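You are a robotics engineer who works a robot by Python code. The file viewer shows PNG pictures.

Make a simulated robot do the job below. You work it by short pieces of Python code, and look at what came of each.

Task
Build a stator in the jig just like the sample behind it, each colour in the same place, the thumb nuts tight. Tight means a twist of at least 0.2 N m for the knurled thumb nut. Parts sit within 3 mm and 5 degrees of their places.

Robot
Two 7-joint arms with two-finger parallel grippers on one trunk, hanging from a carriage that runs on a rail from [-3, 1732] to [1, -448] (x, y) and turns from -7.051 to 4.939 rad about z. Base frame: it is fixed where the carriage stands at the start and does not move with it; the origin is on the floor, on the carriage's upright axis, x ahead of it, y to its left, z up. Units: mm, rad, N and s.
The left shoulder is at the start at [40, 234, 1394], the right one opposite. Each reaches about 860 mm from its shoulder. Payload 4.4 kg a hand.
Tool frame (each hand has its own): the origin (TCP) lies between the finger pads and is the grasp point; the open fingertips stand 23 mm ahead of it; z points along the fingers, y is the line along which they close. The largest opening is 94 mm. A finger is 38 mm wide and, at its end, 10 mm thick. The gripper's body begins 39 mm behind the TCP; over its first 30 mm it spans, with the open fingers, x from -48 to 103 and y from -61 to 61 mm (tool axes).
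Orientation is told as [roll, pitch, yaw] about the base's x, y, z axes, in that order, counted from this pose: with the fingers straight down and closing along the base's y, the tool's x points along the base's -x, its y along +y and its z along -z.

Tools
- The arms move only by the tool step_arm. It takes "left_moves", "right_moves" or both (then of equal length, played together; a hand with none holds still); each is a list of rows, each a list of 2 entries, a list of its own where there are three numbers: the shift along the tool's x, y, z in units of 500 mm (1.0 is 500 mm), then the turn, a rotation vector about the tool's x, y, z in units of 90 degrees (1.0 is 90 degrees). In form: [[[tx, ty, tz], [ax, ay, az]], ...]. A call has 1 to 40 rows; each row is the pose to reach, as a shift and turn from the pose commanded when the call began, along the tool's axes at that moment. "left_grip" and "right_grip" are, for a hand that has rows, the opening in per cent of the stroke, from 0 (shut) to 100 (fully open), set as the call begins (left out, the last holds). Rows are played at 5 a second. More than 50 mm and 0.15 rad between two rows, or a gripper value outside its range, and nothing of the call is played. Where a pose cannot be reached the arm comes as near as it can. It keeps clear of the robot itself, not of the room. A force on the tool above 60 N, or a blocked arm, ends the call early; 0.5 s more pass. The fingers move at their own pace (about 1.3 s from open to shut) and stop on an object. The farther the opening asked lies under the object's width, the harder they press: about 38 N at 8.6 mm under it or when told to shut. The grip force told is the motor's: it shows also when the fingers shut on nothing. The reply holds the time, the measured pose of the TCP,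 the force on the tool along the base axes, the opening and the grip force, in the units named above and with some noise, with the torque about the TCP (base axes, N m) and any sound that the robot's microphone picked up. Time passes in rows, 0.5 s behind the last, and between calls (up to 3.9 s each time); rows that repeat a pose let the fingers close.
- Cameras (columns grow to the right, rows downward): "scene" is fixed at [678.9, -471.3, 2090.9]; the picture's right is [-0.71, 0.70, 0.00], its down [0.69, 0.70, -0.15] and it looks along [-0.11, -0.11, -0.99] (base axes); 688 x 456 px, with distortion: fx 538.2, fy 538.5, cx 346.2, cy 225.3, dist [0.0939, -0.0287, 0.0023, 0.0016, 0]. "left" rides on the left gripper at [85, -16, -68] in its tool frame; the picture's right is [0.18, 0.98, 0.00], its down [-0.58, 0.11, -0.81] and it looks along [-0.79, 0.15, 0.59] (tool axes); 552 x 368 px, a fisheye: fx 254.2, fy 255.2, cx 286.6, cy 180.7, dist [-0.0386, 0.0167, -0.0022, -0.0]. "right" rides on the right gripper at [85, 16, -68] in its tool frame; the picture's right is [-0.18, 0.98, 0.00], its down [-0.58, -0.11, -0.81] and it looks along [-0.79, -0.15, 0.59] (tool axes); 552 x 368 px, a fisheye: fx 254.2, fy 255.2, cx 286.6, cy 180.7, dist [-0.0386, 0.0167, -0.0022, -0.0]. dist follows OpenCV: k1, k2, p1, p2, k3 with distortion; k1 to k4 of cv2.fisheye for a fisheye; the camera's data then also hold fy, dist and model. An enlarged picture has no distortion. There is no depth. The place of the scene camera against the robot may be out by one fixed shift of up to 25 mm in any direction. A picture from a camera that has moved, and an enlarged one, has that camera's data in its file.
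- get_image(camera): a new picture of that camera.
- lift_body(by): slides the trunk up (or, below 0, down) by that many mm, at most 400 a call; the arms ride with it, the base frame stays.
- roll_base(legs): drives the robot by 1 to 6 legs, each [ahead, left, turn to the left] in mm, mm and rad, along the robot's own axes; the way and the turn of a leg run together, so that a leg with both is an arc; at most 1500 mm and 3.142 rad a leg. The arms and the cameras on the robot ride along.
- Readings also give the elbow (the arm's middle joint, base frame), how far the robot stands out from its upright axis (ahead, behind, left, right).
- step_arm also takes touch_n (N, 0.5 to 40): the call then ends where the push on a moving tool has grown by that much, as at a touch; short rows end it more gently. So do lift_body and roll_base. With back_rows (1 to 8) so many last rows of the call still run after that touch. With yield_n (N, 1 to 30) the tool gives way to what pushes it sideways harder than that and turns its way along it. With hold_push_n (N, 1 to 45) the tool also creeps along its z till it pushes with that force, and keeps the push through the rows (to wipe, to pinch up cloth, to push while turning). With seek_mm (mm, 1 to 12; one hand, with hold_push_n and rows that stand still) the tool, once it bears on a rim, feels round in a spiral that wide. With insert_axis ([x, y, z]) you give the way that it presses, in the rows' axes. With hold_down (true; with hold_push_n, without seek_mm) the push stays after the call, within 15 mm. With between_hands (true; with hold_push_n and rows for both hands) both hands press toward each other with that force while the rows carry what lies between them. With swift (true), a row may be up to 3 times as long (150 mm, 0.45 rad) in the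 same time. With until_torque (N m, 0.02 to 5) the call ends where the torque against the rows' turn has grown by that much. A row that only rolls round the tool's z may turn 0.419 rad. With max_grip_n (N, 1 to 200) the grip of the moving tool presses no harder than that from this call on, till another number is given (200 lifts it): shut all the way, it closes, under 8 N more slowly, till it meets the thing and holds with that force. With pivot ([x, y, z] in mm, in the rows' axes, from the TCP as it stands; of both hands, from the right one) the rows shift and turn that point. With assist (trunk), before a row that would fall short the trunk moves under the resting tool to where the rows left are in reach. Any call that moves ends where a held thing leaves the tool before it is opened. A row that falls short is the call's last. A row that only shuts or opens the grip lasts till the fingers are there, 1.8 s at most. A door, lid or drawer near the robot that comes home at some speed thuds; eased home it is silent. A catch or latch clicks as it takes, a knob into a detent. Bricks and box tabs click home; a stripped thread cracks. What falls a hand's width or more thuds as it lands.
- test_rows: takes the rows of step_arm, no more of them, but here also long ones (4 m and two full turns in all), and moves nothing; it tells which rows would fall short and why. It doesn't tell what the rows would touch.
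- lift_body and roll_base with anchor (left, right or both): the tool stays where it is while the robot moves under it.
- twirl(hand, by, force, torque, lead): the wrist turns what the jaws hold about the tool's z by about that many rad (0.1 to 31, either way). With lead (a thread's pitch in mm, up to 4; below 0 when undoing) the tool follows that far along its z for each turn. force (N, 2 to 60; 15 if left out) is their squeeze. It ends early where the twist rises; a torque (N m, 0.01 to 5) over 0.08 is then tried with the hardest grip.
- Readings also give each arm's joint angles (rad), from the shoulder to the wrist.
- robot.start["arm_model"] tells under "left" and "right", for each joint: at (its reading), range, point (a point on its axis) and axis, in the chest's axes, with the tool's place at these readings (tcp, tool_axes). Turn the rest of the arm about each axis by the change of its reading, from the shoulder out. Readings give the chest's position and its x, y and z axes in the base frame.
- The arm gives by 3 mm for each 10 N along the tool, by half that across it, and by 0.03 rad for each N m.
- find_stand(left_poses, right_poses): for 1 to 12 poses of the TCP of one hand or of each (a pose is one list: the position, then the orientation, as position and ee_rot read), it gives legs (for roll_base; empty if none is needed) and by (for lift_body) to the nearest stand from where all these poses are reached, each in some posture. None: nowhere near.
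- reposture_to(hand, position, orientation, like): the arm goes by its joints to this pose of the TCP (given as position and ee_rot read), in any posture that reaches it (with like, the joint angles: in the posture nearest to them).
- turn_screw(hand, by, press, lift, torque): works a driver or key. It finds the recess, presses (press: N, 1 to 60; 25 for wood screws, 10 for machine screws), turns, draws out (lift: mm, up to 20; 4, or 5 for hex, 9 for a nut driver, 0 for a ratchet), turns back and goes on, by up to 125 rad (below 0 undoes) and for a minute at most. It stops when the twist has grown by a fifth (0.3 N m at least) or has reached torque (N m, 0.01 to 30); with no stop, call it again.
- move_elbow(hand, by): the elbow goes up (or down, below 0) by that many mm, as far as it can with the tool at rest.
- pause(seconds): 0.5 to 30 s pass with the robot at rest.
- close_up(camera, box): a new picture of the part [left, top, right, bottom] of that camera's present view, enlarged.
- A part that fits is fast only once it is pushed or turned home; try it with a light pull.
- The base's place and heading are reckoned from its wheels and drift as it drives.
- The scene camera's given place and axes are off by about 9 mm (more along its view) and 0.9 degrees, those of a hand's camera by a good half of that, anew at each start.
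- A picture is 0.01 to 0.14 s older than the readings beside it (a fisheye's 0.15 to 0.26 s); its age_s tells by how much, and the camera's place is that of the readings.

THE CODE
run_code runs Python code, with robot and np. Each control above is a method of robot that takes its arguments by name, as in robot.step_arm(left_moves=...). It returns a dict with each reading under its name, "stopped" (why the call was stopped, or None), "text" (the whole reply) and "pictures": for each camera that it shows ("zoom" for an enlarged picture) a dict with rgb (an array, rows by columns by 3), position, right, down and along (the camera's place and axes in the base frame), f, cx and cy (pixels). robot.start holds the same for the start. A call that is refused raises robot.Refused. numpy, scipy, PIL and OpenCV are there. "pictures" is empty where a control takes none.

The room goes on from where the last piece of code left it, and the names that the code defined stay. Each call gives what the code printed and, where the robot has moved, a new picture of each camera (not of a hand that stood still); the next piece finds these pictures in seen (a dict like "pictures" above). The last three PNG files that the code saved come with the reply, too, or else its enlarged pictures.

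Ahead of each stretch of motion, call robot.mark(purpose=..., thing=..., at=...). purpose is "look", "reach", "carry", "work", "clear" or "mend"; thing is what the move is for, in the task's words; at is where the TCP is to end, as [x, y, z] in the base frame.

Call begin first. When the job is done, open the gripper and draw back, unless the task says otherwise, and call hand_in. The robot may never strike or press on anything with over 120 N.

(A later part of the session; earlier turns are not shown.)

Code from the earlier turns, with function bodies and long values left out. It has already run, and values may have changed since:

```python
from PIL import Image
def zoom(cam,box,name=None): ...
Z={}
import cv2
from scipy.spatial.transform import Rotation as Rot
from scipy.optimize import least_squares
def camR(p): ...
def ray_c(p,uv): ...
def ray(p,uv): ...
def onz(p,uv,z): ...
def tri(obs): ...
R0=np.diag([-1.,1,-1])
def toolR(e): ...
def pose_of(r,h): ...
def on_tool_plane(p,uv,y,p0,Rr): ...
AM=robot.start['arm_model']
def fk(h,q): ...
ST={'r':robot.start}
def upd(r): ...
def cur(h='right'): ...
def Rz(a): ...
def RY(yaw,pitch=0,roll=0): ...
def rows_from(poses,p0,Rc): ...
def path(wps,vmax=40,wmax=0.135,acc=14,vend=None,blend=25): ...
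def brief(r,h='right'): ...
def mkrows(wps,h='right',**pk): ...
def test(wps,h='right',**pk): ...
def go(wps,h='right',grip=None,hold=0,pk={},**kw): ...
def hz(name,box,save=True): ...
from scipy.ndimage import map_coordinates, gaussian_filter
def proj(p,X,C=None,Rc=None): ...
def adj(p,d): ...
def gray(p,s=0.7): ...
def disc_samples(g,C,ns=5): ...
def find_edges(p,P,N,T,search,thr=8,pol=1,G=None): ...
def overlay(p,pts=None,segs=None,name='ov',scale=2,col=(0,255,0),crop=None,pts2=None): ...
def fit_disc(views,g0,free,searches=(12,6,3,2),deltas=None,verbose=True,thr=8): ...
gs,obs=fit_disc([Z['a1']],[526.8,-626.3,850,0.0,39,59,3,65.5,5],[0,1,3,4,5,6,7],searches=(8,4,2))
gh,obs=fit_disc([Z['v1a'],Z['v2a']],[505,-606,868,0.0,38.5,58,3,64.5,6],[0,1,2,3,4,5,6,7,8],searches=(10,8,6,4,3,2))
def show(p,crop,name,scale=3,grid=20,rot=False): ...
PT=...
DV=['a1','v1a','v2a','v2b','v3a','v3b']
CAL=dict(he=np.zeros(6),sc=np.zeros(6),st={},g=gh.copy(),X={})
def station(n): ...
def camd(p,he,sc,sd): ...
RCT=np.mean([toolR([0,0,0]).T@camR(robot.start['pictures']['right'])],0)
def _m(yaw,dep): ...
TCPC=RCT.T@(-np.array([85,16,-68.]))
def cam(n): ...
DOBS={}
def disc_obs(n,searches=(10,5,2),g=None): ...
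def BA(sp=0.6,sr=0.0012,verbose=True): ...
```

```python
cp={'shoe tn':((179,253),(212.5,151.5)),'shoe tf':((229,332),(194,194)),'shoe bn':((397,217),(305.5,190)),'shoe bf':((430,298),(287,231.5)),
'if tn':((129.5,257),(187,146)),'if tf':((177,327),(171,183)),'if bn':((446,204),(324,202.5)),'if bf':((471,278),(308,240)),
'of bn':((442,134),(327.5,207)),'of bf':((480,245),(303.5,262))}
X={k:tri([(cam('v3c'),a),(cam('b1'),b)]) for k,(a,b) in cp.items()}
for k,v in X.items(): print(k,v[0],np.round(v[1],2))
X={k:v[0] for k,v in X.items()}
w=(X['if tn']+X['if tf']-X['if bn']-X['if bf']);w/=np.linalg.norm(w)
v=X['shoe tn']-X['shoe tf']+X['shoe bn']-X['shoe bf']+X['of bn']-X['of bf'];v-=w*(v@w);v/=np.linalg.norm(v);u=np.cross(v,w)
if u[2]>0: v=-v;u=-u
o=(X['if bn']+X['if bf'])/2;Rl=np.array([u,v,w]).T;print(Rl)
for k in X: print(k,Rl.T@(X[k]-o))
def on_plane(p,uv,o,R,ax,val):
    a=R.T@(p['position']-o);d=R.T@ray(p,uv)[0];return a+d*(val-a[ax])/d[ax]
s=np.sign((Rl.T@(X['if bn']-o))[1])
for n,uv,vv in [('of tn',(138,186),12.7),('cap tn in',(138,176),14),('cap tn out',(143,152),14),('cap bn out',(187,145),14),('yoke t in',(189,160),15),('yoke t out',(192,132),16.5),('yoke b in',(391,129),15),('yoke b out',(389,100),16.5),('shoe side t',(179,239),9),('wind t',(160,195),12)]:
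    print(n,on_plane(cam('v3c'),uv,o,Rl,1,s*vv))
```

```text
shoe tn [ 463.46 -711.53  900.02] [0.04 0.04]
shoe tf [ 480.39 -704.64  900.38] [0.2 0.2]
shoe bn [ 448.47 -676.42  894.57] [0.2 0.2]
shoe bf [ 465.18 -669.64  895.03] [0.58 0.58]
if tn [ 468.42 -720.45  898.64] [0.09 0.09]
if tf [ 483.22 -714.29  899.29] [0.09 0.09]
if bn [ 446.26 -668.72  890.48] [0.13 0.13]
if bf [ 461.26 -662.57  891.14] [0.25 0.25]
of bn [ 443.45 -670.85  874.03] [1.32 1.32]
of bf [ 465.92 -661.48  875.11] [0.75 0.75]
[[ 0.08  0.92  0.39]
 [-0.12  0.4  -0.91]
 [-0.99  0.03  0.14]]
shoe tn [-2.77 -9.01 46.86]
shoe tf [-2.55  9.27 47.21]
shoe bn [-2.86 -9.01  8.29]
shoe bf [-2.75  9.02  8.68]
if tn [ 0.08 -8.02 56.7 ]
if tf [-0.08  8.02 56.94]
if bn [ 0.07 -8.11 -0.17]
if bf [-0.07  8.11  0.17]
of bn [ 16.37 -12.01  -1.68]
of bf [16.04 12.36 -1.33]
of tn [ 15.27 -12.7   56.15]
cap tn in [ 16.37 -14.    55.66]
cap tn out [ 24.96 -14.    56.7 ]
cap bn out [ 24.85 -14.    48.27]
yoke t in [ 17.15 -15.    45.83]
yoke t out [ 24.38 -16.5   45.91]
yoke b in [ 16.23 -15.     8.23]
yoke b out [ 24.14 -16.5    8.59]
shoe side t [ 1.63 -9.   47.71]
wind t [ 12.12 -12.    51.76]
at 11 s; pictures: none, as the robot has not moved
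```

```python
r=upd(robot.pause(seconds=0.5)); brief(r)
hz('v3i',[140,70,240,190]); Z['b3']=zoom('scene',[290,140,404,216],'b3')
print(np.abs(Z['b3']['rgb'].astype(int)-Z['b1']['rgb'])[140:300,100:340].mean())
```

```text
t 11.4 stop: None | pos [416.8, -630.3, 968.1] rot [-0.003, -0.001, 0.499] F [0.0, -0.1, -1.4] T [0.01, 0.02, 0.01] open 55.1 gf 0.0 
  q [-0.161, 1.684, -0.559, 2.471, 1.031, -1.056, 1.126] elbow [404.2, -907.0, 1303.4] chest [0.5, -444.4, 1283.8]
v3i {'position': array([ 332.5, -657. , 1035.4]), 'f': np.float64(946.1), 'cx': np.float64(704.5), 'cy': np.float64(512.5)}
0.8319270833333333
at 11 s; pictures: scene, v3i.png, b3.png
```

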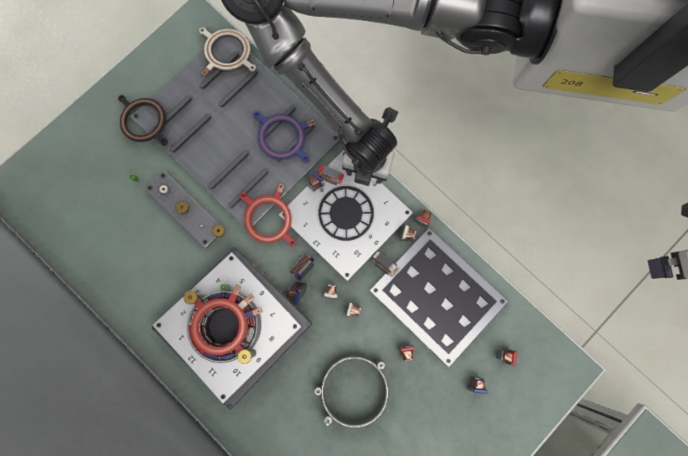

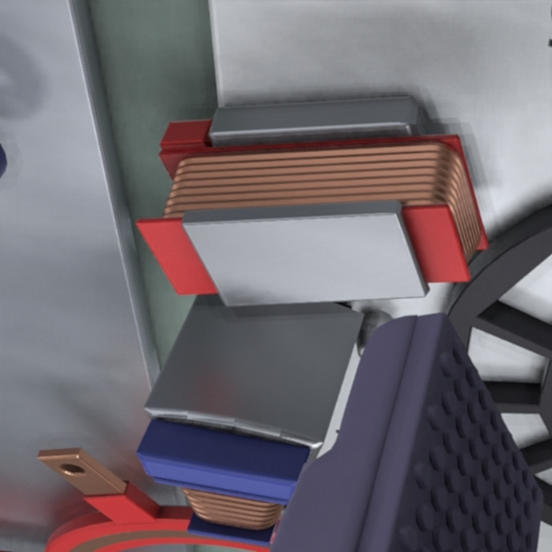

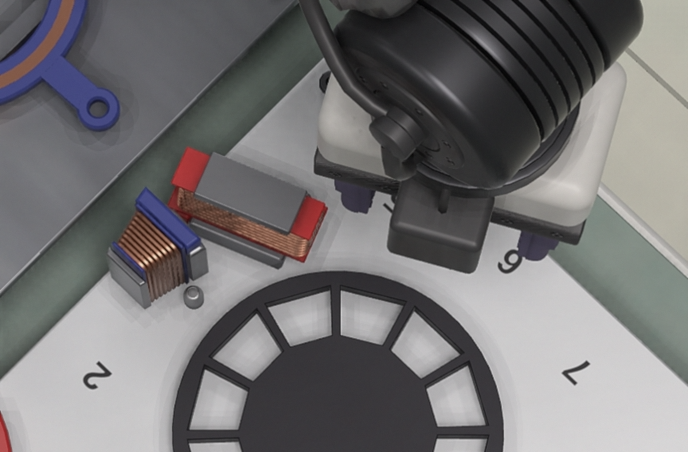

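```python
for h in('right','left'):
    A=np.array(AM[h]['tool_axes']).T; p=robot.start['pictures'][h]
    print(h,(A.T@camR(p)).round(4).tolist(), A.T@(p['position']-np.array(AM[h]['tcp'])-[0,0,1394]))
show(Z['v3i'],(125,80,305,330),'c1',scale=4); show(Z['v3i'],(340,80,500,320),'c2',scale=4)
```

```text
right [[-0.1837, -0.5826, -0.7917], [0.983, -0.1089, -0.1479], [-0.0, -0.8054, 0.5927]] [ 85.95  15.29 -67.14]
left [[0.1833, -0.5823, -0.7921], [0.9831, 0.1078, 0.1482], [-0.0009, -0.8058, 0.5922]] [ 85.02 -15.88 -67.18]
at 11 s; pictures: c1.png, c2.png
```

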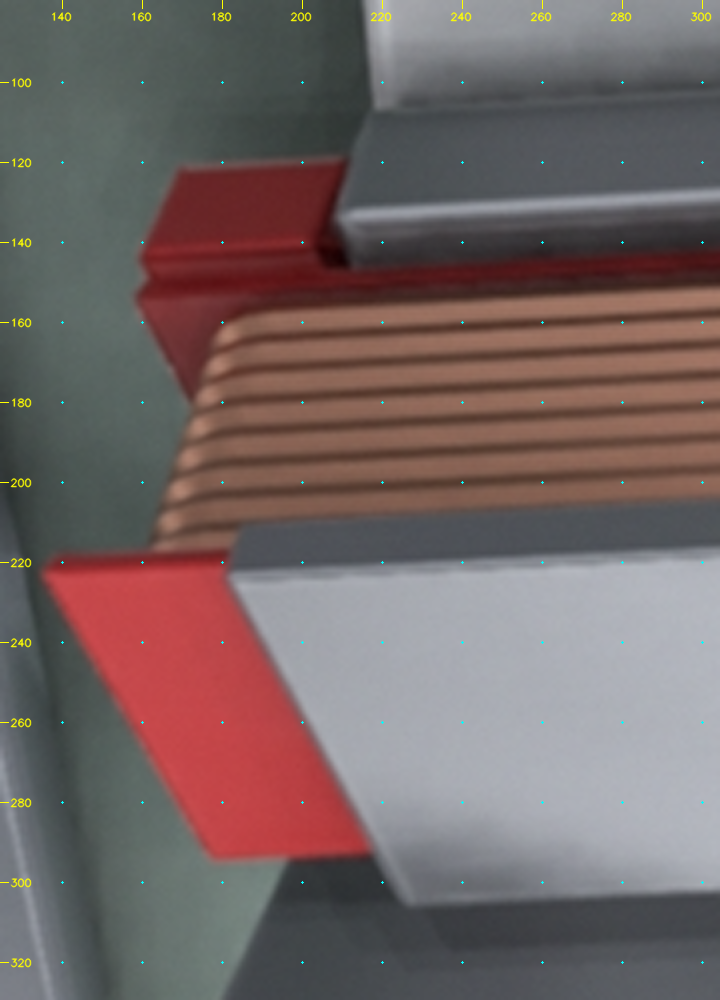

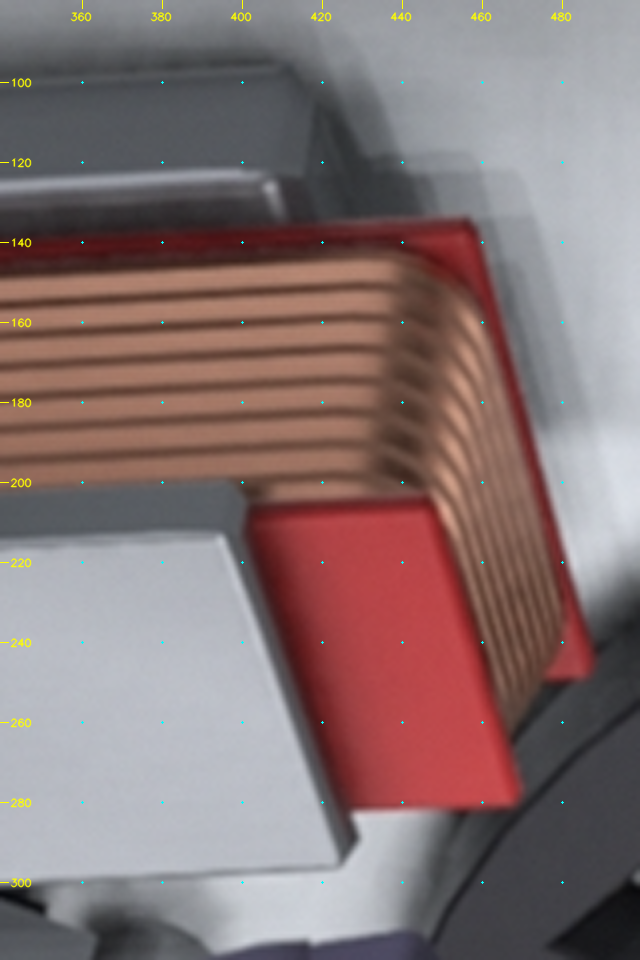

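```python
RCT=_m(np.arctan2(.1481,.7919),np.arcsin(.5924)); TCPC=RCT.T@(-np.array([85.3,15.9,-67.5]))
CAL['st'][station('v3i')]=CAL['st'][station('v3c')]
cp={'shoe tn':((181.5,223.5),(212.5,151.5)),'shoe tf':((226.5,306),(194,194)),'shoe bn':((395,213),(305.5,190)),'shoe bf':((425,295.5),(287,231.5)),
'if tn':((135,222),(187,146)),'if tf':((178,294.5),(171,183)),'if bn':((447,205.5),(324,202.5)),'if bf':((469,281.5),(308,240)),
'of bn':((456,136.5),(327.5,207)),'of bf':((486,249),(303,261))}
X={k:tri([(cam('v3i'),a),(cam('b3'),b)]) for k,(a,b) in cp.items()}
for k,v in X.items(): print(k,v[0],np.round(v[1],2))
X={k:v[0] for k,v in X.items()}
w=(X['if tn']+X['if tf']-X['if bn']-X['if bf']);w/=np.linalg.norm(w)
v=X['shoe tn']-X['shoe tf']+X['shoe bn']-X['shoe bf']+X['of bn']-X['of bf'];v-=w*(v@w);v/=np.linalg.norm(v);u=np.cross(v,w)
if u[2]>0: v=-v;u=-u
o=(X['if bn']+X['if bf'])/2;Rl=np.array([u,v,w]).T;print(Rl)
for k in X: print(k,Rl.T@(X[k]-o))
s=np.sign((Rl.T@(X['if bn']-o))[1])
for n,uv,vv in [('of tn',(158,153),12.4),('cap tn in',(159.5,143.5),14),('cap tn out',(169,121),14),('cap bn out',(211,119),14),('yoke t in',(208,133.5),15),('yoke t out',(218,107),16.3),('yoke b in',(407,124),15),('yoke b out',(411,96),16.3),('shoe side t',(186,210),9.5),('wind t',(180,161),11.5)]:
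    print(n,on_plane(cam('v3i'),uv,o,Rl,1,s*vv))
```

```text
shoe tn [ 462.31 -712.83  893.76] [0.08 0.08]
shoe tf [ 479.39 -706.14  894.77] [0.12 0.12]
shoe bn [ 448.32 -676.68  893.81] [0.08 0.08]
shoe bf [ 465.13 -670.13  894.64] [0.16 0.16]
if tn [ 467.09 -721.96  890.95] [0.1 0.1]
if tf [ 481.99 -715.96  892.03] [0.02 0.02]
if bn [ 446.31 -668.52  890.81] [0.26 0.26]
if bf [ 461.44 -662.57  892.02] [0.11 0.11]
of bn [ 443.38 -669.51  874.1 ] [0.01 0.01]
of bf [ 465.87 -660.87  876.2 ] [0.09 0.09]
[[ 0.06  0.93  0.36]
 [ 0.02  0.36 -0.93]
 [-1.    0.07  0.  ]]
shoe tn [-2.87 -9.02 47.15]
shoe tf [-2.69  9.34 47.07]
shoe bn [-2.98 -9.02  8.39]
shoe bf [-2.63  9.03  8.34]
if tn [ 0.02 -8.05 57.38]
if tf [-0.02  8.05 57.16]
if bn [ 0.08 -8.15  0.05]
if bf [-0.08  8.15 -0.05]
of bn [ 16.55 -12.32  -0.11]
of bf [16.02 11.86 -0.06]
of tn [ 16.24 -12.4   56.97]
cap tn in [ 16.72 -14.    56.05]
cap tn out [ 25.38 -14.    57.47]
cap bn out [ 25.25 -14.    49.06]
yoke t in [ 17.55 -15.    46.51]
yoke t out [ 25.16 -16.3   46.58]
yoke b in [ 17.02 -15.     8.49]
yoke b out [ 25.23 -16.3    9.03]
shoe side t [ 0.67 -9.5  47.28]
wind t [ 14.5 -11.5  52.5]
at 11 s; pictures: none, as the robot has not moved
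```

```python
from scipy.spatial import ConvexHull
DIM=dict(H=57.2,ti=1.0,vi=8.1,uo0=16.3,uo1=17.6,vo=12.3,uc0=17.8,uc1=24.0,vc=14.0,wc=48.6,us=-2.9,vs=9.1,vs1=9.7,w0=8.3,w1=47.2,uy0=17.8,vy0=14.9,uy1=24.0,vy1=16.4,uyc=26.0)
def prism(poly,w0,w1,vert=None,top=None):
    n=len(poly);V=np.array([[u,v,w] for w in(w0,w1) for u,v in poly],float)
    E=[(i,(i+1)%n) for i in range(n)]+[(n+i,n+(i+1)%n) for i in range(n)]+[(i,n+i) for i in (range(n) if vert is None else vert)]
    return V,E
def rect(u0,u1,v0,v1=None):
    v1=v0 if v1 is None else v1
    return [(u0,-v0),(u1,-v1),(u1,v1),(u0,v0)]
def coil_parts(D):
    d=type('d',(),D)
    um=d.uyc-(d.uyc-d.uy1)*.25
    return [prism(rect(0,d.ti,d.vi),0,d.H),prism(rect(d.uo0,d.uo1,d.vo),0,d.H),prism(rect(d.uc0,d.uc1,d.vc),d.wc,d.H),
      prism(rect(d.us,-0.05,d.vs,d.vs1),d.w0,d.w1),
      prism([(d.uy0,-d.vy0),(d.uy1,-d.vy1),(um,-d.vy1/2),(d.uyc,0),(um,d.vy1/2),(d.uy1,d.vy1),(d.uy0,d.vy0)],d.w0,d.w1,vert=[0,1,5,6]),
      (prism(rect(d.ti,d.uo0,7.4,11.5),2.5,53)[0],[])]
def planes(V): return np.unique(ConvexHull(V).equations.round(6),axis=0)
def blocked(P,C,eqs,eps=0.12):
    """P (n,3), C (3), eqs list of plane arrays, all in one frame"""
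    D=C-P;out=np.zeros(len(P),bool)
    for eq in eqs:
        a=P@eq[:,:3].T+eq[:,3]+eps;b=D@eq[:,:3].T
        with np.errstate(divide='ignore',invalid='ignore'): t=-a/b
        t0=np.where(b<0,t,-np.inf).max(1);t1=np.where(b>0,t,np.inf).min(1)
        out|=(np.maximum(t0,0)<np.minimum(t1,1))&~((np.abs(b)<1e-12)&(a>0)).any(1)
    return out
def world_eqs(parts,o,R): return [planes(V@R.T+o) for V,_ in parts]
def edge_samples(parts,layout=None,step=1.5):
    P=[];T=[];lay=[];j=0
    for V,E in parts:
        for a,b in E:
            L=np.linalg.norm(V[b]-V[a]); n=layout[j] if layout else (int(min(L/step,10)) if L>2.5 else 0);j+=1;lay.append(n)
            if n:
                s=(np.arange(n)+.5)/n*0.84+.08;P.append(V[a]+s[:,None]*(V[b]-V[a]));T.append(np.tile((V[b]-V[a])/L,(n,1)))
    return np.vstack(P),np.vstack(T),lay
_GC={}
def cimg(p):
    k=id(p['rgb'])
    if k not in _GC: _GC[k]=(p['rgb'],gaussian_filter(np.sqrt(p['rgb'].astype(float)/255)*255,(.7,.7,0)))
    return _GC[k][1]
def color_edges(p,P,T,search,thr=2.0):
    G=cimg(p);u=proj(p,P);t=proj(p,P+T*0.5)-u;t/=np.linalg.norm(t,axis=1)[:,None]+1e-9;n=np.c_[-t[:,1],t[:,0]]
    s=np.arange(-search-1,search+1.01,.25);H,W=G.shape[:2];gr=0
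    for c in range(3):
        prof=0
        for o in(-2,0,2):
            xy=u[:,None,:]+n[:,None,:]*s[None,:,None]+t[:,None,:]*o
            prof=prof+map_coordinates(G[...,c],[xy[...,1],xy[...,0]],order=1,mode='nearest')/3
        gr=gr+gaussian_filter(np.gradient(prof,.25,axis=1),(0,2))**2
    gr=np.sqrt(gr/3)
    pk=np.zeros_like(gr,bool);pk[:,1:-1]=(gr[:,1:-1]>gr[:,:-2])&(gr[:,1:-1]>=gr[:,2:])
    sc=np.where(pk,gr*np.exp(-.5*(s/(search*.8))**2),0);i=sc.argmax(1);m=gr[np.arange(len(i)),i]*(sc.max(1)>0)
    ok=(m>thr)&(u[:,0]>3)&(u[:,0]<W-4)&(u[:,1]>3)&(u[:,1]<H-4)
    return u+n*s[i][:,None],n,ok,np.minimum(m/8,1)
def finger_eqs(p0,R,opening):
    out=[]
    for s in(-1,1):
        for y0,y1,z0,z1 in[(-0.5,11,-35,23.5),(0,18,-40,6)]:
            V=np.array([[x,s*(opening/2+y),z] for x in(-20,20) for y in(y0,y1) for z in(z0,z1)]);out.append(planes(V@R.T+p0))
    V=np.array([[x,y,z] for x in(-25,22) for y in(-62,62) for z in(-100,-37)]);out.append(planes(V@R.T+p0))
    return out
def tcp_of(p,nominal=True):
    Rc=camR(p);return p['position']+Rc@TCPC,Rc@RCT.T
OPEN={}
def hand_occ(n):
    if Z[n]['position'][2]>2000 or n not in OPEN: return []
    q=camd(Z[n],np.zeros(6),None,CAL['st'].get(station(n)));return finger_eqs(*tcp_of(q),OPEN[n])
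def apply(o,R,x,c=np.array([12,0,30.])):
    dR=Rot.from_rotvec(x[3:]).as_matrix();cw=o+R@c;Rn=dR@R;return cw+x[:3]-Rn@c,Rn
def model_obs(parts,o,R,n,search_mm,occ=[],lay=None,cm=None):
    p=cm or cam(n);P,T,lay=edge_samples(parts,lay);Pw=P@R.T+o
    vis=~blocked(Pw,p['position'],world_eqs(parts,o,R)+list(occ)+hand_occ(n))
    pxmm=np.median(np.linalg.norm(proj(p,Pw+camR(p)[:,0])-proj(p,Pw),axis=1))
    e,nn,ok,wt=color_edges(p,Pw,T@R.T,max(1.5,search_mm*pxmm))
    return p,P,e,nn,ok&vis,wt,pxmm,vis
def fit_obj(parts,o,R,names,free=(0,1,2,3,4,5),searches=(2,1.2,.7,.4),occ=[],prior=None,c=np.array([12,0,30.]),verbose=True):
    free=list(free);o0,R0_=o.copy(),R.copy();x=np.zeros(6)
    for s in searches:
        ob=[model_obs(parts,o,R,n,s,occ) for n in names]
        def res(y):
            xx=np.zeros(6);xx[free]=y;oo,RR=apply(o0,R0_,xx,c);out=[]
            for p,P,e,nn,ok,wt,pxmm,_ in ob:
                d=((proj(p,P[ok]@RR.T+oo)-e[ok])*nn[ok]).sum(1)/pxmm;k=max(s/3,.15)
                out.append(np.sign(d)*np.sqrt(np.log1p((d/k)**2))*k/.25*np.sqrt(wt[ok]))
            if prior is not None: out.append(y/np.array(prior)[free])
            return np.concatenate(out)
        sol=least_squares(res,x[free],x_scale=np.array([1,1,1,.03,.03,.03])[free]);x[free]=sol.x;o,R=apply(o0,R0_,x,c)
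    if verbose:
        sig=np.sqrt(np.diag(np.linalg.pinv(sol.jac.T@sol.jac)))
        print('fit o',o,'yaw_u %.1f'%np.degrees(np.arctan2(R[1,0],R[0,0])),'w',R[:,2].round(3).tolist(),'moved',x[:3],np.degrees(x[3:]),'n',[int(b[4].sum()) for b in ob],'of',[int(b[7].sum()) for b in ob],'med %.2f'%(np.median(np.abs(sol.fun))*.25),'sig',sig)
    return o,R
def draw_obj(parts,o,R,n,name,occ=[],pad=25,maxw=800,extra=None):
    p=cam(n);P,T,_=edge_samples(parts,[max(1,int(np.linalg.norm(V[b]-V[a])/0.8)) for V,E in parts for a,b in E]);Pw=P@R.T+o
    vis=~blocked(Pw,p['position'],world_eqs(parts,o,R)+list(occ)+hand_occ(n));u=proj(p,Pw);H,W=p['rgb'].shape[:2]
    cr=[max(0,u[:,0].min()-pad),max(0,u[:,1].min()-pad),min(W,u[:,0].max()+pad),min(H,u[:,1].max()+pad)]
    sc=min(5,maxw/max(cr[2]-cr[0],cr[3]-cr[1]));overlay(p,u[vis],name=name,scale=sc,crop=cr,pts2=None if extra is None else proj(p,extra))
CP=coil_parts(DIM)
for n in('v3i','v3c','v3b','v3a','v3e'): OPEN[n]=55
for n in('v2d','v2e','v2f','v2b','v2c','v2a','v1a','v1b','v1c'): OPEN[n]=94
COIL={}
COIL['r2']=fit_obj(CP,o,Rl,['v3i','b3'],searches=(1,.7,.4))
draw_obj(CP,*COIL['r2'],'v3i','o1')
def upright_from_cap(n,uv1,uv2,ztop,flip=False):
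    """two outer top corners of the cap; seen from above, going counter-clockwise about the stator"""
    a=onz(cam(n),uv1,ztop);b=onz(cam(n),uv2,ztop);v=(b-a)/np.linalg.norm(b-a);u=np.array([v[1],-v[0],0]);R=np.array([u,v,[0,0,1]]).T
    print('cap width',np.linalg.norm(b-a));return (a+b)/2-R@[DIM['uc1'],0,DIM['H']],R
ob_,Rb_=upright_from_cap('b3',(200,237),(145.5,186),865.5+57.2);print(ob_,Rb_[:,0])
COIL['b1']=fit_obj(CP,ob_,Rb_,['b3','v2e','v3i'],occ=world_eqs(CP,*COIL['r2']))
draw_obj(CP,*COIL['b1'],'v2e','o2');draw_obj(CP,*COIL['b1'],'b3','o3')
```

```text
fit o [ 453.6  -665.43  891.51] yaw_u 24.5 w [0.366, -0.93, -0.003] moved [-0.12  0.25 -0.05] [0.29 0.02 0.34] n [162, 192] of [178, 202] med 0.13 sig [0.04 0.04 0.07 0.   0.   0.  ]
cap width 28.28154004338635
[ 518.47 -700.99  865.5 ] [-1.   -0.01  0.  ]
fit o [ 519.33 -701.47  865.86] yaw_u 180.0 w [-0.025, 0.006, 1.0] moved [ 0.11 -0.19  0.05] [-0.36 -1.44 -0.46] n [216, 184, 59] of [225, 220, 66] med 0.13 sig [0.04 0.03 0.06 0.   0.   0.  ]
at 11 s; pictures: o1.png, o2.png, o3.png
```

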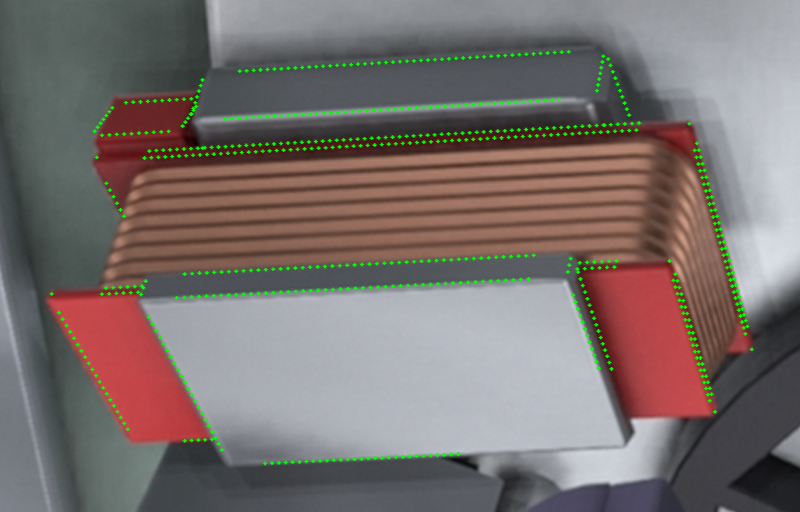

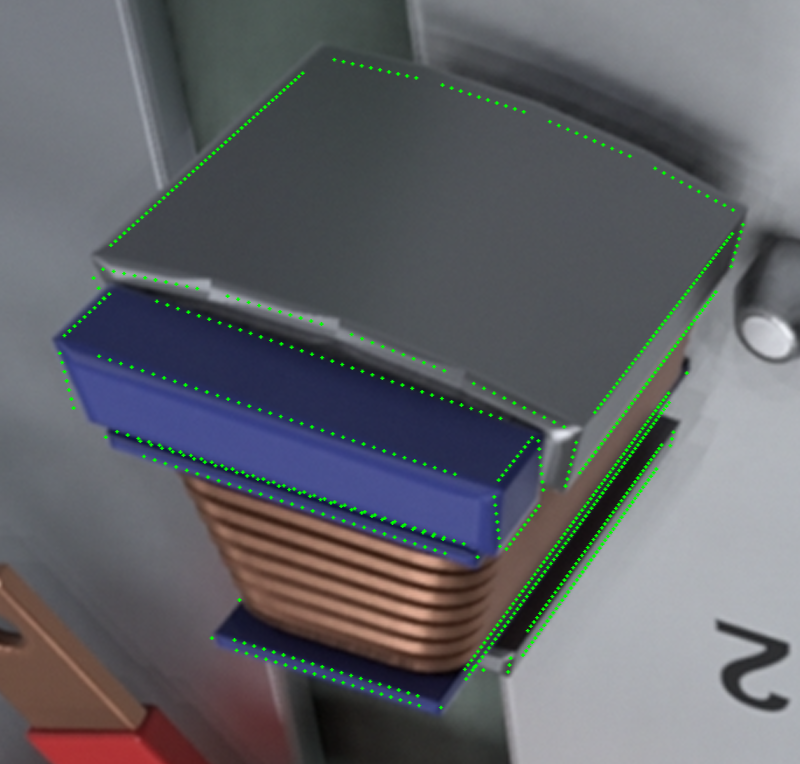

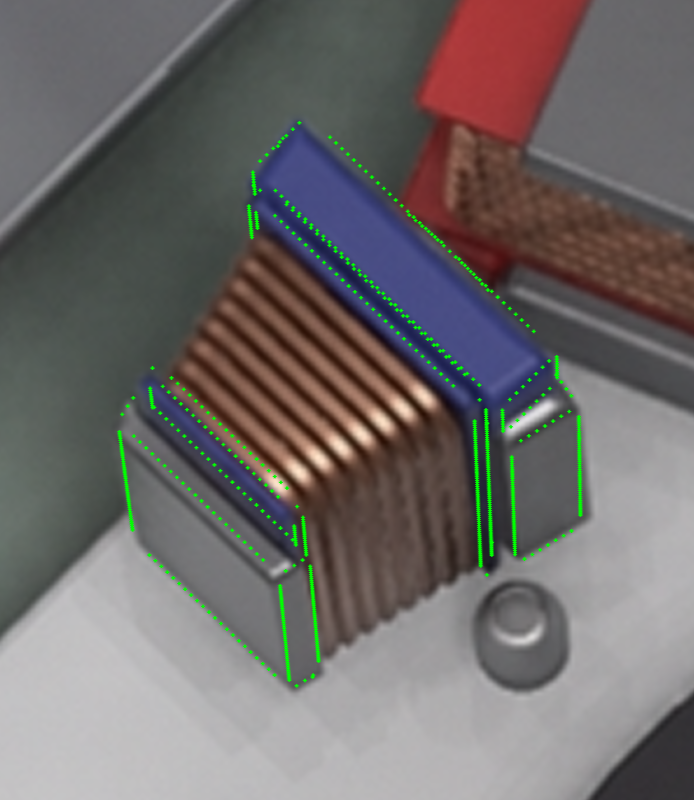

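```python
_cur_old=cur
def cur(h='right'):
    if h!='right': return pose_of(ST['r'],h)
    p=robot.get_image(camera='right')['pictures']['right']; return tcp_of(p)
def yaw_of(R): 
    return np.degrees(Rot.from_matrix(R@R0.T).as_euler('xyz'))
def hz(name,box,save=True):
    p=zoom('right',box,name if save else None); Z[name]=p; OPEN[name]=ST['r']['right_opening']; return p
def full(name):
    Z[name]=robot.get_image(camera='right')['pictures']['right']; OPEN[name]=ST['r']['right_opening']; return Z[name]
def zoom_at(name,X,pad=8,save=True,minw=60):
    p=cam(robot.get_image(camera='right')['pictures']['right']);u=proj(p,X)
    b=np.r_[u.min(0)-pad,u.max(0)+pad]
    for i in(0,1):
        if b[i+2]-b[i]<minw: m=(b[i]+b[i+2])/2;b[i]=m-minw/2;b[i+2]=m+minw/2
    b=np.clip(b,0,[551,367,551,367]);return hz(name,b.round(),save)
def pts_of(parts,o,R): return np.vstack([V for V,_ in parts])@R.T+o
def disc_pts(): 
    g=CAL['g'];return np.array([[g[0]+64*np.cos(a),g[1]+64*np.sin(a),g[2]] for a in np.arange(12)*np.pi/6])
print(cur()[0],yaw_of(cur()[1]))
wp=[([460,-665,990],RY(np.radians(60))),([507.3,-701.5,975],RY(np.radians(90)))]
t=test(wp)
if 'short' not in t['text']:
    robot.mark(purpose='reach',thing='blue coil on the jig plate',at=[507,-701,975])
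    go(wp,grip=50,hold=1); print(cur()[0],yaw_of(cur()[1]))
    zoom_at('v4a',pts_of(CP,*COIL['b1'])); zoom_at('v4b',disc_pts()); zoom_at('v4c',pts_of(CP,*COIL['r2']))
```

```text
[ 415.26 -630.26  968.16] [-0.17 -0.14 28.57]
10 rows: every row is in reach
t 13.8 stop: None | pos [507.2, -701.8, 974.1] rot [0.006, -0.002, 1.567] F [-0.8, 0.0, 0.9] T [-0.02, -0.01, 0.02] open 46.9 gf 0.0 
  q [-0.26, 1.957, -0.593, 2.178, 1.403, -0.653, -0.349] elbow [412.8, -873.8, 1394.6] chest [0.5, -444.5, 1283.9]
   ["right joints allow a turn about the tool's z of: [3.316, -5.76]"]
[ 507.17 -701.71  974.88] [ 0.4  -0.26 89.57]
at 14 s; pictures: scene, right, v4a.png, v4b.png, v4c.png
```

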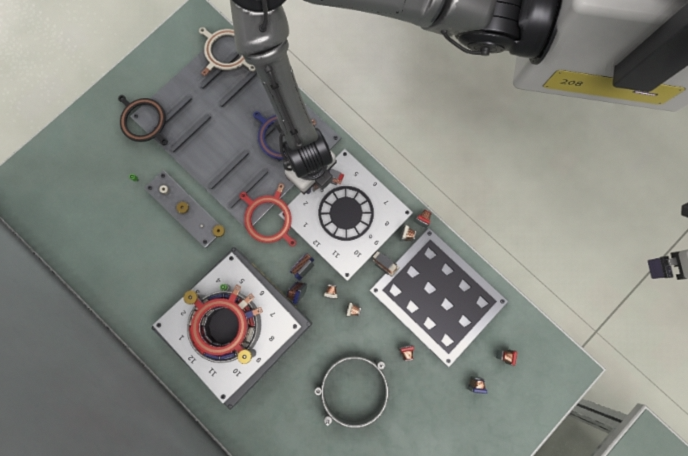

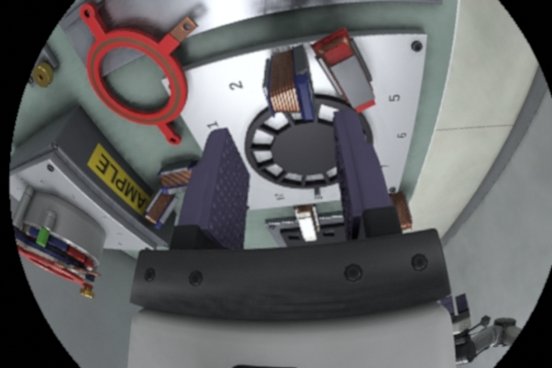

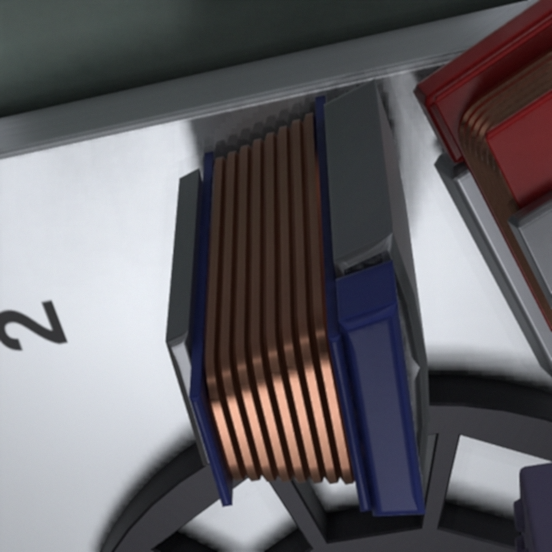

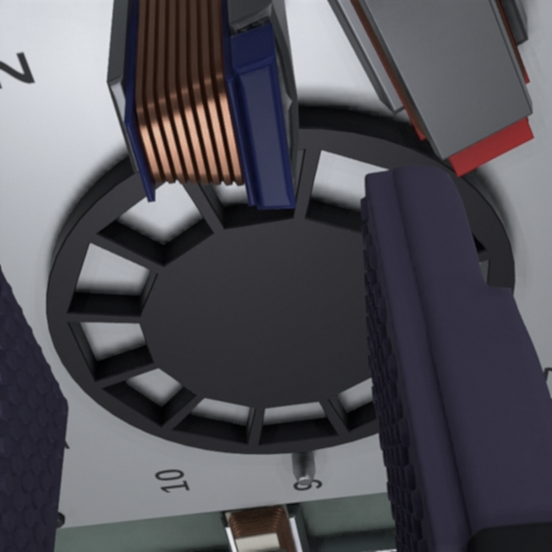

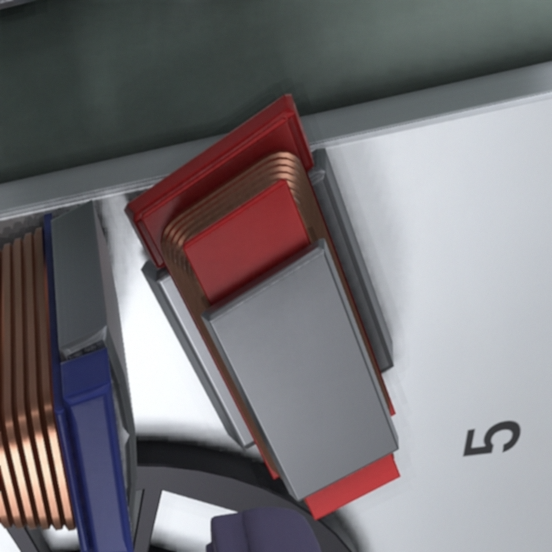

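```python
hz('v4d',[15,205,110,305]); hz('v4e',[385,20,445,75]); hz('v4f',[130,150,205,235])
im=np.rot90(Z['v4d']['rgb'],2); Image.fromarray(cv2.resize(im,None,fx=1.6,fy=1.6,interpolation=cv2.INTER_CUBIC)).save('v4d.png')
```

```text
at 14 s; pictures: v4e.png, v4f.png, v4d.png
```

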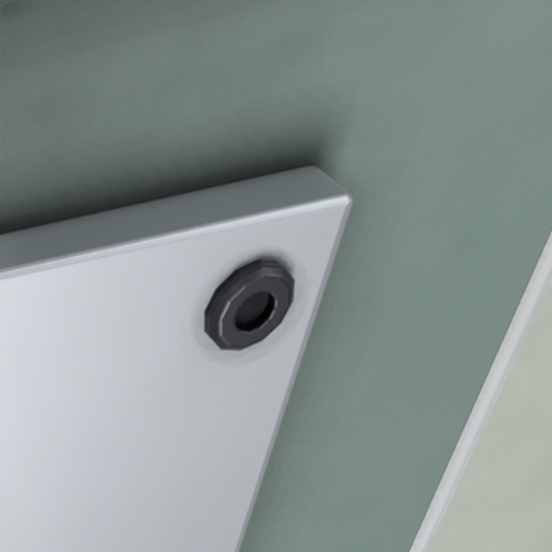

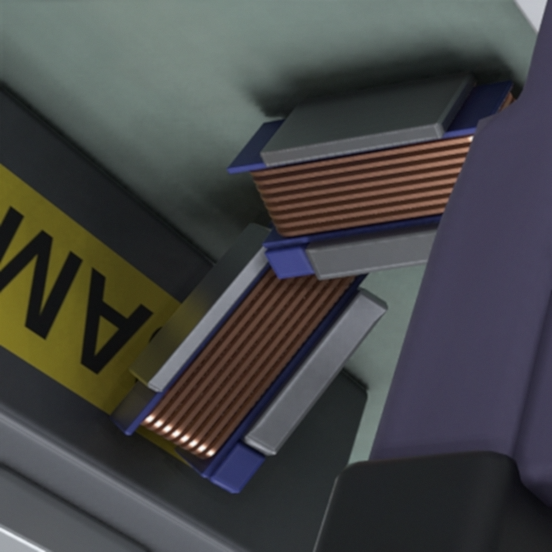

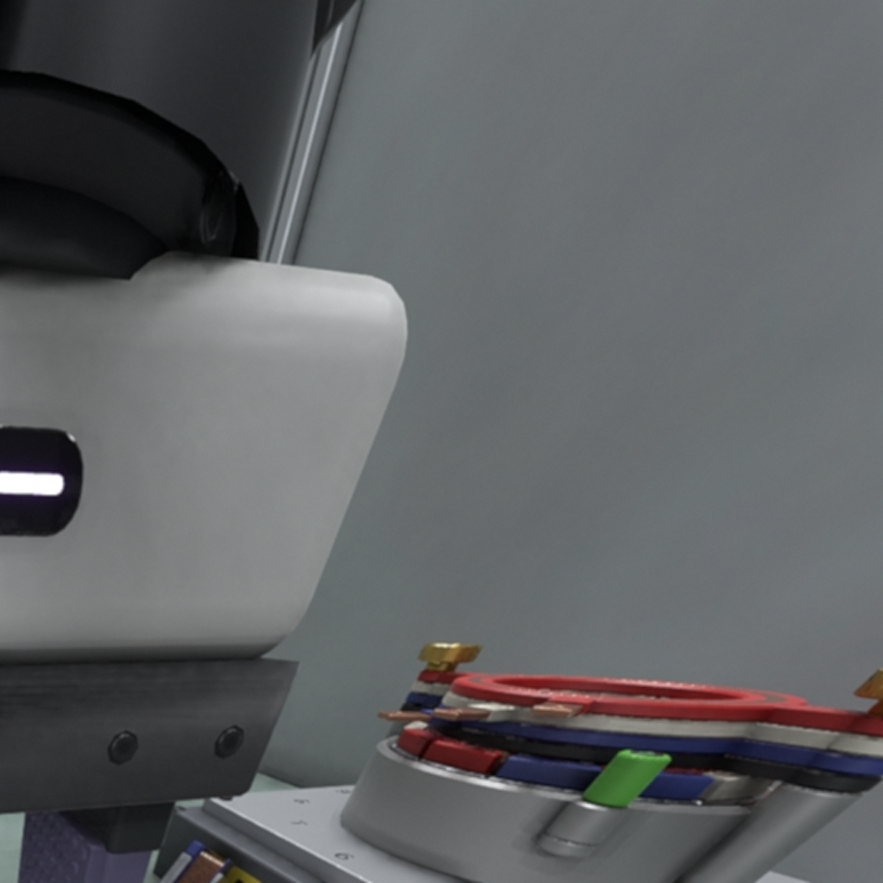

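```python
def disc_obs(n,searches=(10,5,2),g=None,occ=[],free=(0,1,2,3),thr=8):
    p=cam(n);g=np.array(CAL['g'] if g is None else g,float);free=list(free);G=gray(p);occ=list(occ)+hand_occ(n)
    for s in searches:
        P,N,T,vis=disc_samples(g,p['position']);P[vis,2]-=g[8]
        e,nn,ok=find_edges(p,P,N,T,s,G=G,thr=thr);ok&=~blocked(P,p['position'],occ,eps=-0.8)
        # a floor edge is hidden when the near wall covers it
        d=p['position']-P;top=P+d*((g[2]-P[:,2])/d[:,2])[:,None];rel=top[:240,:2]-g[:2];k=np.repeat(np.arange(12),20);a=g[3]-k*np.pi/6
        uu=rel[:,0]*np.cos(a)+rel[:,1]*np.sin(a);vv=-rel[:,0]*np.sin(a)+rel[:,1]*np.cos(a)
        ins=(uu>g[4]+1)&(uu<g[5]-1)&(np.abs(vv)<uu*np.tan(np.pi/12)-g[6]/2-1);ok[:240]&=ins|~vis[:240]
        def res(x):
            gg=g.copy();gg[free]=x;P=disc_samples(gg,p['position'])[0];P[vis,2]-=gg[8];return (((proj(p,P)-e)*nn).sum(1))[ok]
        sol=least_squares(res,g[free],loss='cauchy',f_scale=max(.4,s/5),x_scale='jac');g[free]=sol.x
    print(n,'disc',g[:4].round(3).tolist(),'d',(g-CAL['g'])[:3],'n',ok.sum(),'med %.2f'%np.median(np.abs(sol.fun)))
    DOBS[n]=(e,nn,ok,vis);return g
occ=world_eqs(CP,*COIL['b1'])+world_eqs(CP,*COIL['r2'])
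disc_obs('v4b',searches=(14,8,4,2),occ=occ)
overlay(Z['v4b'],DOBS['v4b'][0][DOBS['v4b'][2]],name='o1',scale=1.5)
PT['j45'].append(('v4e',(254,311)))
sol=BA(sp=0.3,sr=0.001)
COIL['b1']=fit_obj(CP,*COIL['b1'],['b3','v2e','v3i','v4a'],occ=world_eqs(CP,*COIL['r2']))
COIL['r2']=fit_obj(CP,*COIL['r2'],['b3','v3i','v4c'])
draw_obj(CP,*COIL['b1'],'v4a','o2');draw_obj(CP,*COIL['r2'],'v4c','o3')
```

```text
v4b disc [501.451, -603.526, 873.915, 0.002] d [-3.03  1.44  0.91] n 127 med 0.23
he tool xyz [ 1.32  0.93 -0.03] rot mrad [ 5.06 -1.76  7.24] +- [0.98 2.46 1.83] [1.08 3.4  2.47]
scene [ 0.12 10.27 -7.71] [12.37 19.54 25.15]
g [501.652, -606.376, 873.81, -0.004, 37.4, 56.201, 3.637, 63.617, 7.467] +- [0.44 0.45 3.05]
  st [ 351.1 -609.7 1206.7] [-0.22  0.12 -0.04] [0.32 0.65 0.81]
  st [ 350.6 -610.5 1097.6] [-0.02  0.12 -0.12] [ 0.58  0.03 -0.61]
  st [ 332.5 -657.1 1035.4] [ 0.21 -0.21  0.5 ] [-0.61 -0.68  0.04]
  st [ 491.1 -787.2 1042.1] [ 0.04 -0.03 -0.34] [-0.36 -0.12 -0.4 ]
fit o [ 518.96 -701.86  864.93] yaw_u -177.5 w [-0.026, 0.036, 0.999] moved [-0.4  -0.03 -0.95] [-1.76 -0.02  2.48] n [140, 118, 38, 120] of [218, 220, 65, 231] med 0.15 sig [0.05 0.05 0.06 0.   0.   0.  ]
fit o [ 452.53 -665.66  892.56] yaw_u 23.8 w [0.37, -0.929, -0.004] moved [-0.39  0.05  1.08] [ 1.14 -2.75  0.21] n [151, 144, 159] of [196, 179, 248] med 0.11 sig [0.03 0.03 0.05 0.   0.   0.  ]
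at 14 s; pictures: o1.png, o2.png, o3.png
```

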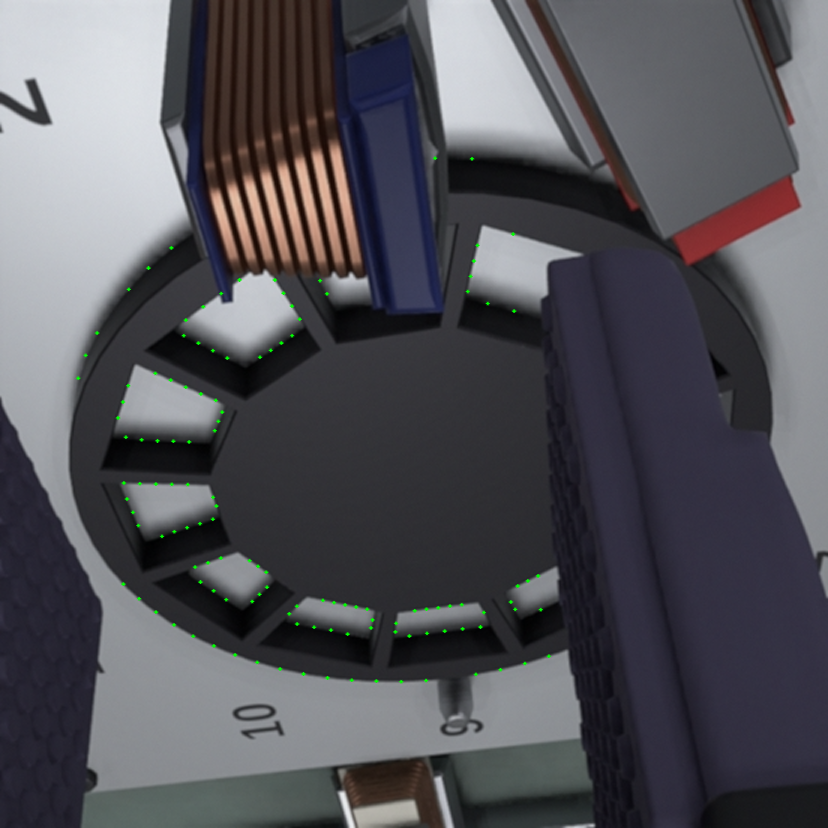

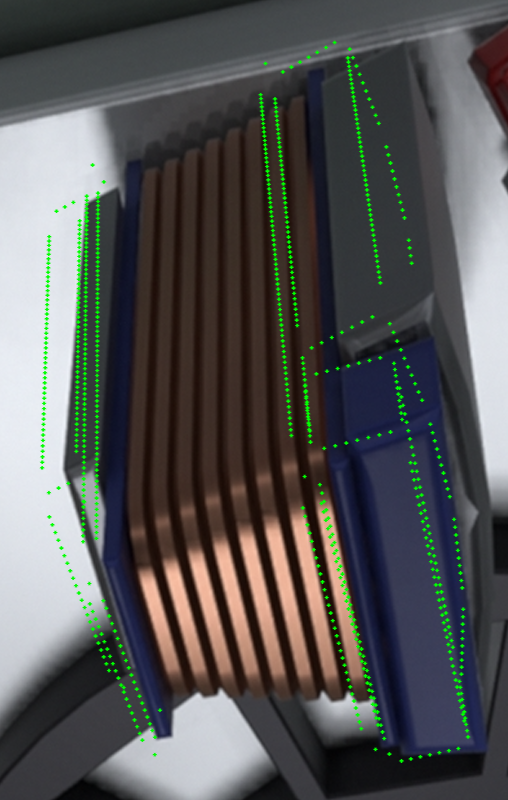

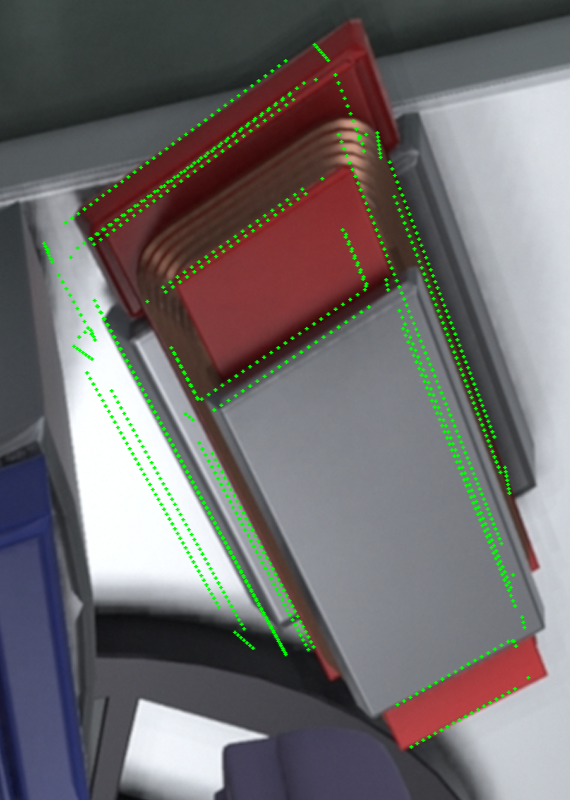

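```python
from scipy.optimize import minimize
def face_samples(parts,labels,step=1.6):
    P=[];L=[]
    for (V,_),lab in zip(parts,labels):
        h=ConvexHull(V);rng=np.random.default_rng(0)
        for s in h.simplices:
            a,b,c=V[s];A=np.linalg.norm(np.cross(b-a,c-a))/2;n=int(np.ceil(A/step**2))
            r=rng.random((n,2));m=r.sum(1)>1;r[m]=1-r[m];P.append(a+r[:,:1]*(b-a)+r[:,1:]*(c-a));L+=[lab]*n
    return np.vstack(P),np.array(L)
def class_maps(p,col):
    hsv=cv2.cvtColor(cv2.GaussianBlur(p['rgb'],(0,0),1.2),cv2.COLOR_RGB2HSV).astype(float);h=hsv[...,0]*2;s=hsv[...,1]/255;v=hsv[...,2]/255
    cop=((h>7)&(h<36)&(s>.22)).astype(float)
    if col=='r': c=((h<5)|(h>335))&(s>.4)
    elif col=='b': c=(h>215)&(h<265)&(s>.33)
    elif col=='w': c=(h>36)&(h<85)&(s>.04)&(s<.3)
    return cop,c.astype(float)
FS=face_samples(CP,[1,1,1,0,0,2])
def coarse(o,R,names,col,free=(0,1),rng=6,occ=[],c=np.array([12,0,30.]),verbose=True):
    P,L=FS;free=list(free);data=[]
    for n in names:
        p=cam(n);Pw=P@R.T+o;vis=~blocked(Pw,p['position'],world_eqs(CP,o,R)+list(occ)+hand_occ(n))
        pxmm=np.median(np.linalg.norm(proj(p,Pw+camR(p)[:,0])-proj(p,Pw),axis=1));data.append((p,P[vis],L[vis],class_maps(p,col),pxmm))
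    sc=np.array([1,1,1,.03,.03,.03])[free];y=np.zeros(len(free))
    for bl in(rng/2.5,1.0,.4):
        maps=[[gaussian_filter(m,bl*d[4]) for m in d[3]] for d in data]
        def f(y):
            x=np.zeros(6);x[free]=y*sc;oo,RR=apply(o,R,x,c);t=0
            for (p,Pv,Lv,_,_),(m0,m1) in zip(data,maps):
                u=proj(p,Pv@RR.T+oo);a=map_coordinates(m0,[u[:,1],u[:,0]],order=1,mode='nearest');b=map_coordinates(m1,[u[:,1],u[:,0]],order=1,mode='nearest')
                t+=np.mean(np.where(Lv==2,a-b,np.where(Lv==1,b-a,-(a+b)*.7)))
            return -t+1e-4*(y**2).sum()
        y=minimize(f,y,method='Nelder-Mead',options=dict(initial_simplex=np.vstack([y,y+np.eye(len(y))*bl]),xatol=.05,fatol=1e-4,maxfev=400)).x
    x=np.zeros(6);x[free]=y*sc
    if verbose: print('coarse',x[:3],np.degrees(x[3:]),'score %.2f'%(-f(y)/len(names)))
    return apply(o,R,x,c)
ZP=CAL['g'][2]-CAL['g'][8]
o_,R_=np.array([516.5,-702.8,ZP]),Rz(np.pi)
o_,R_=coarse(o_,R_,['b3','v2e','v4a'],'b',free=(0,1,2,5))
COIL['b1']=fit_obj(CP,o_,R_,['b3','v2e','v3i','v4a'],occ=world_eqs(CP,*COIL['r2']),searches=(1,.7,.4))
o_,R_=coarse(o+[-2.8,-1.4,.8],Rl,['b3','v3i','v4c'],'r',free=(0,1,2,5))
COIL['r2']=fit_obj(CP,o_,R_,['b3','v3i','v4c'],searches=(1,.7,.4))
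draw_obj(CP,*COIL['b1'],'v4a','o2');draw_obj(CP,*COIL['r2'],'v4c','o3')
```

```text
coarse [-1.05  0.35  0.15] [0.   0.   0.16] score 0.36
fit o [ 515.63 -702.61  865.93] yaw_u 179.9 w [-0.002, 0.004, 1.0] moved [ 0.12 -0.01 -0.59] [-0.23 -0.11 -0.29] n [214, 172, 53, 191] of [227, 217, 72, 229] med 0.11 sig [0.02 0.03 0.05 0.   0.   0.  ]
coarse [-0.33  0.57 -0.15] [0.   0.   0.24] score 0.36
fit o [ 450.69 -666.43  892.22] yaw_u 28.0 w [0.361, -0.932, -0.008] moved [-0.04  0.07 -0.13] [ 0.58  0.02 -0.21] n [192, 171, 250] of [202, 183, 261] med 0.12 sig [0.02 0.03 0.05 0.   0.   0.  ]
at 14 s; pictures: o2.png, o3.png
```

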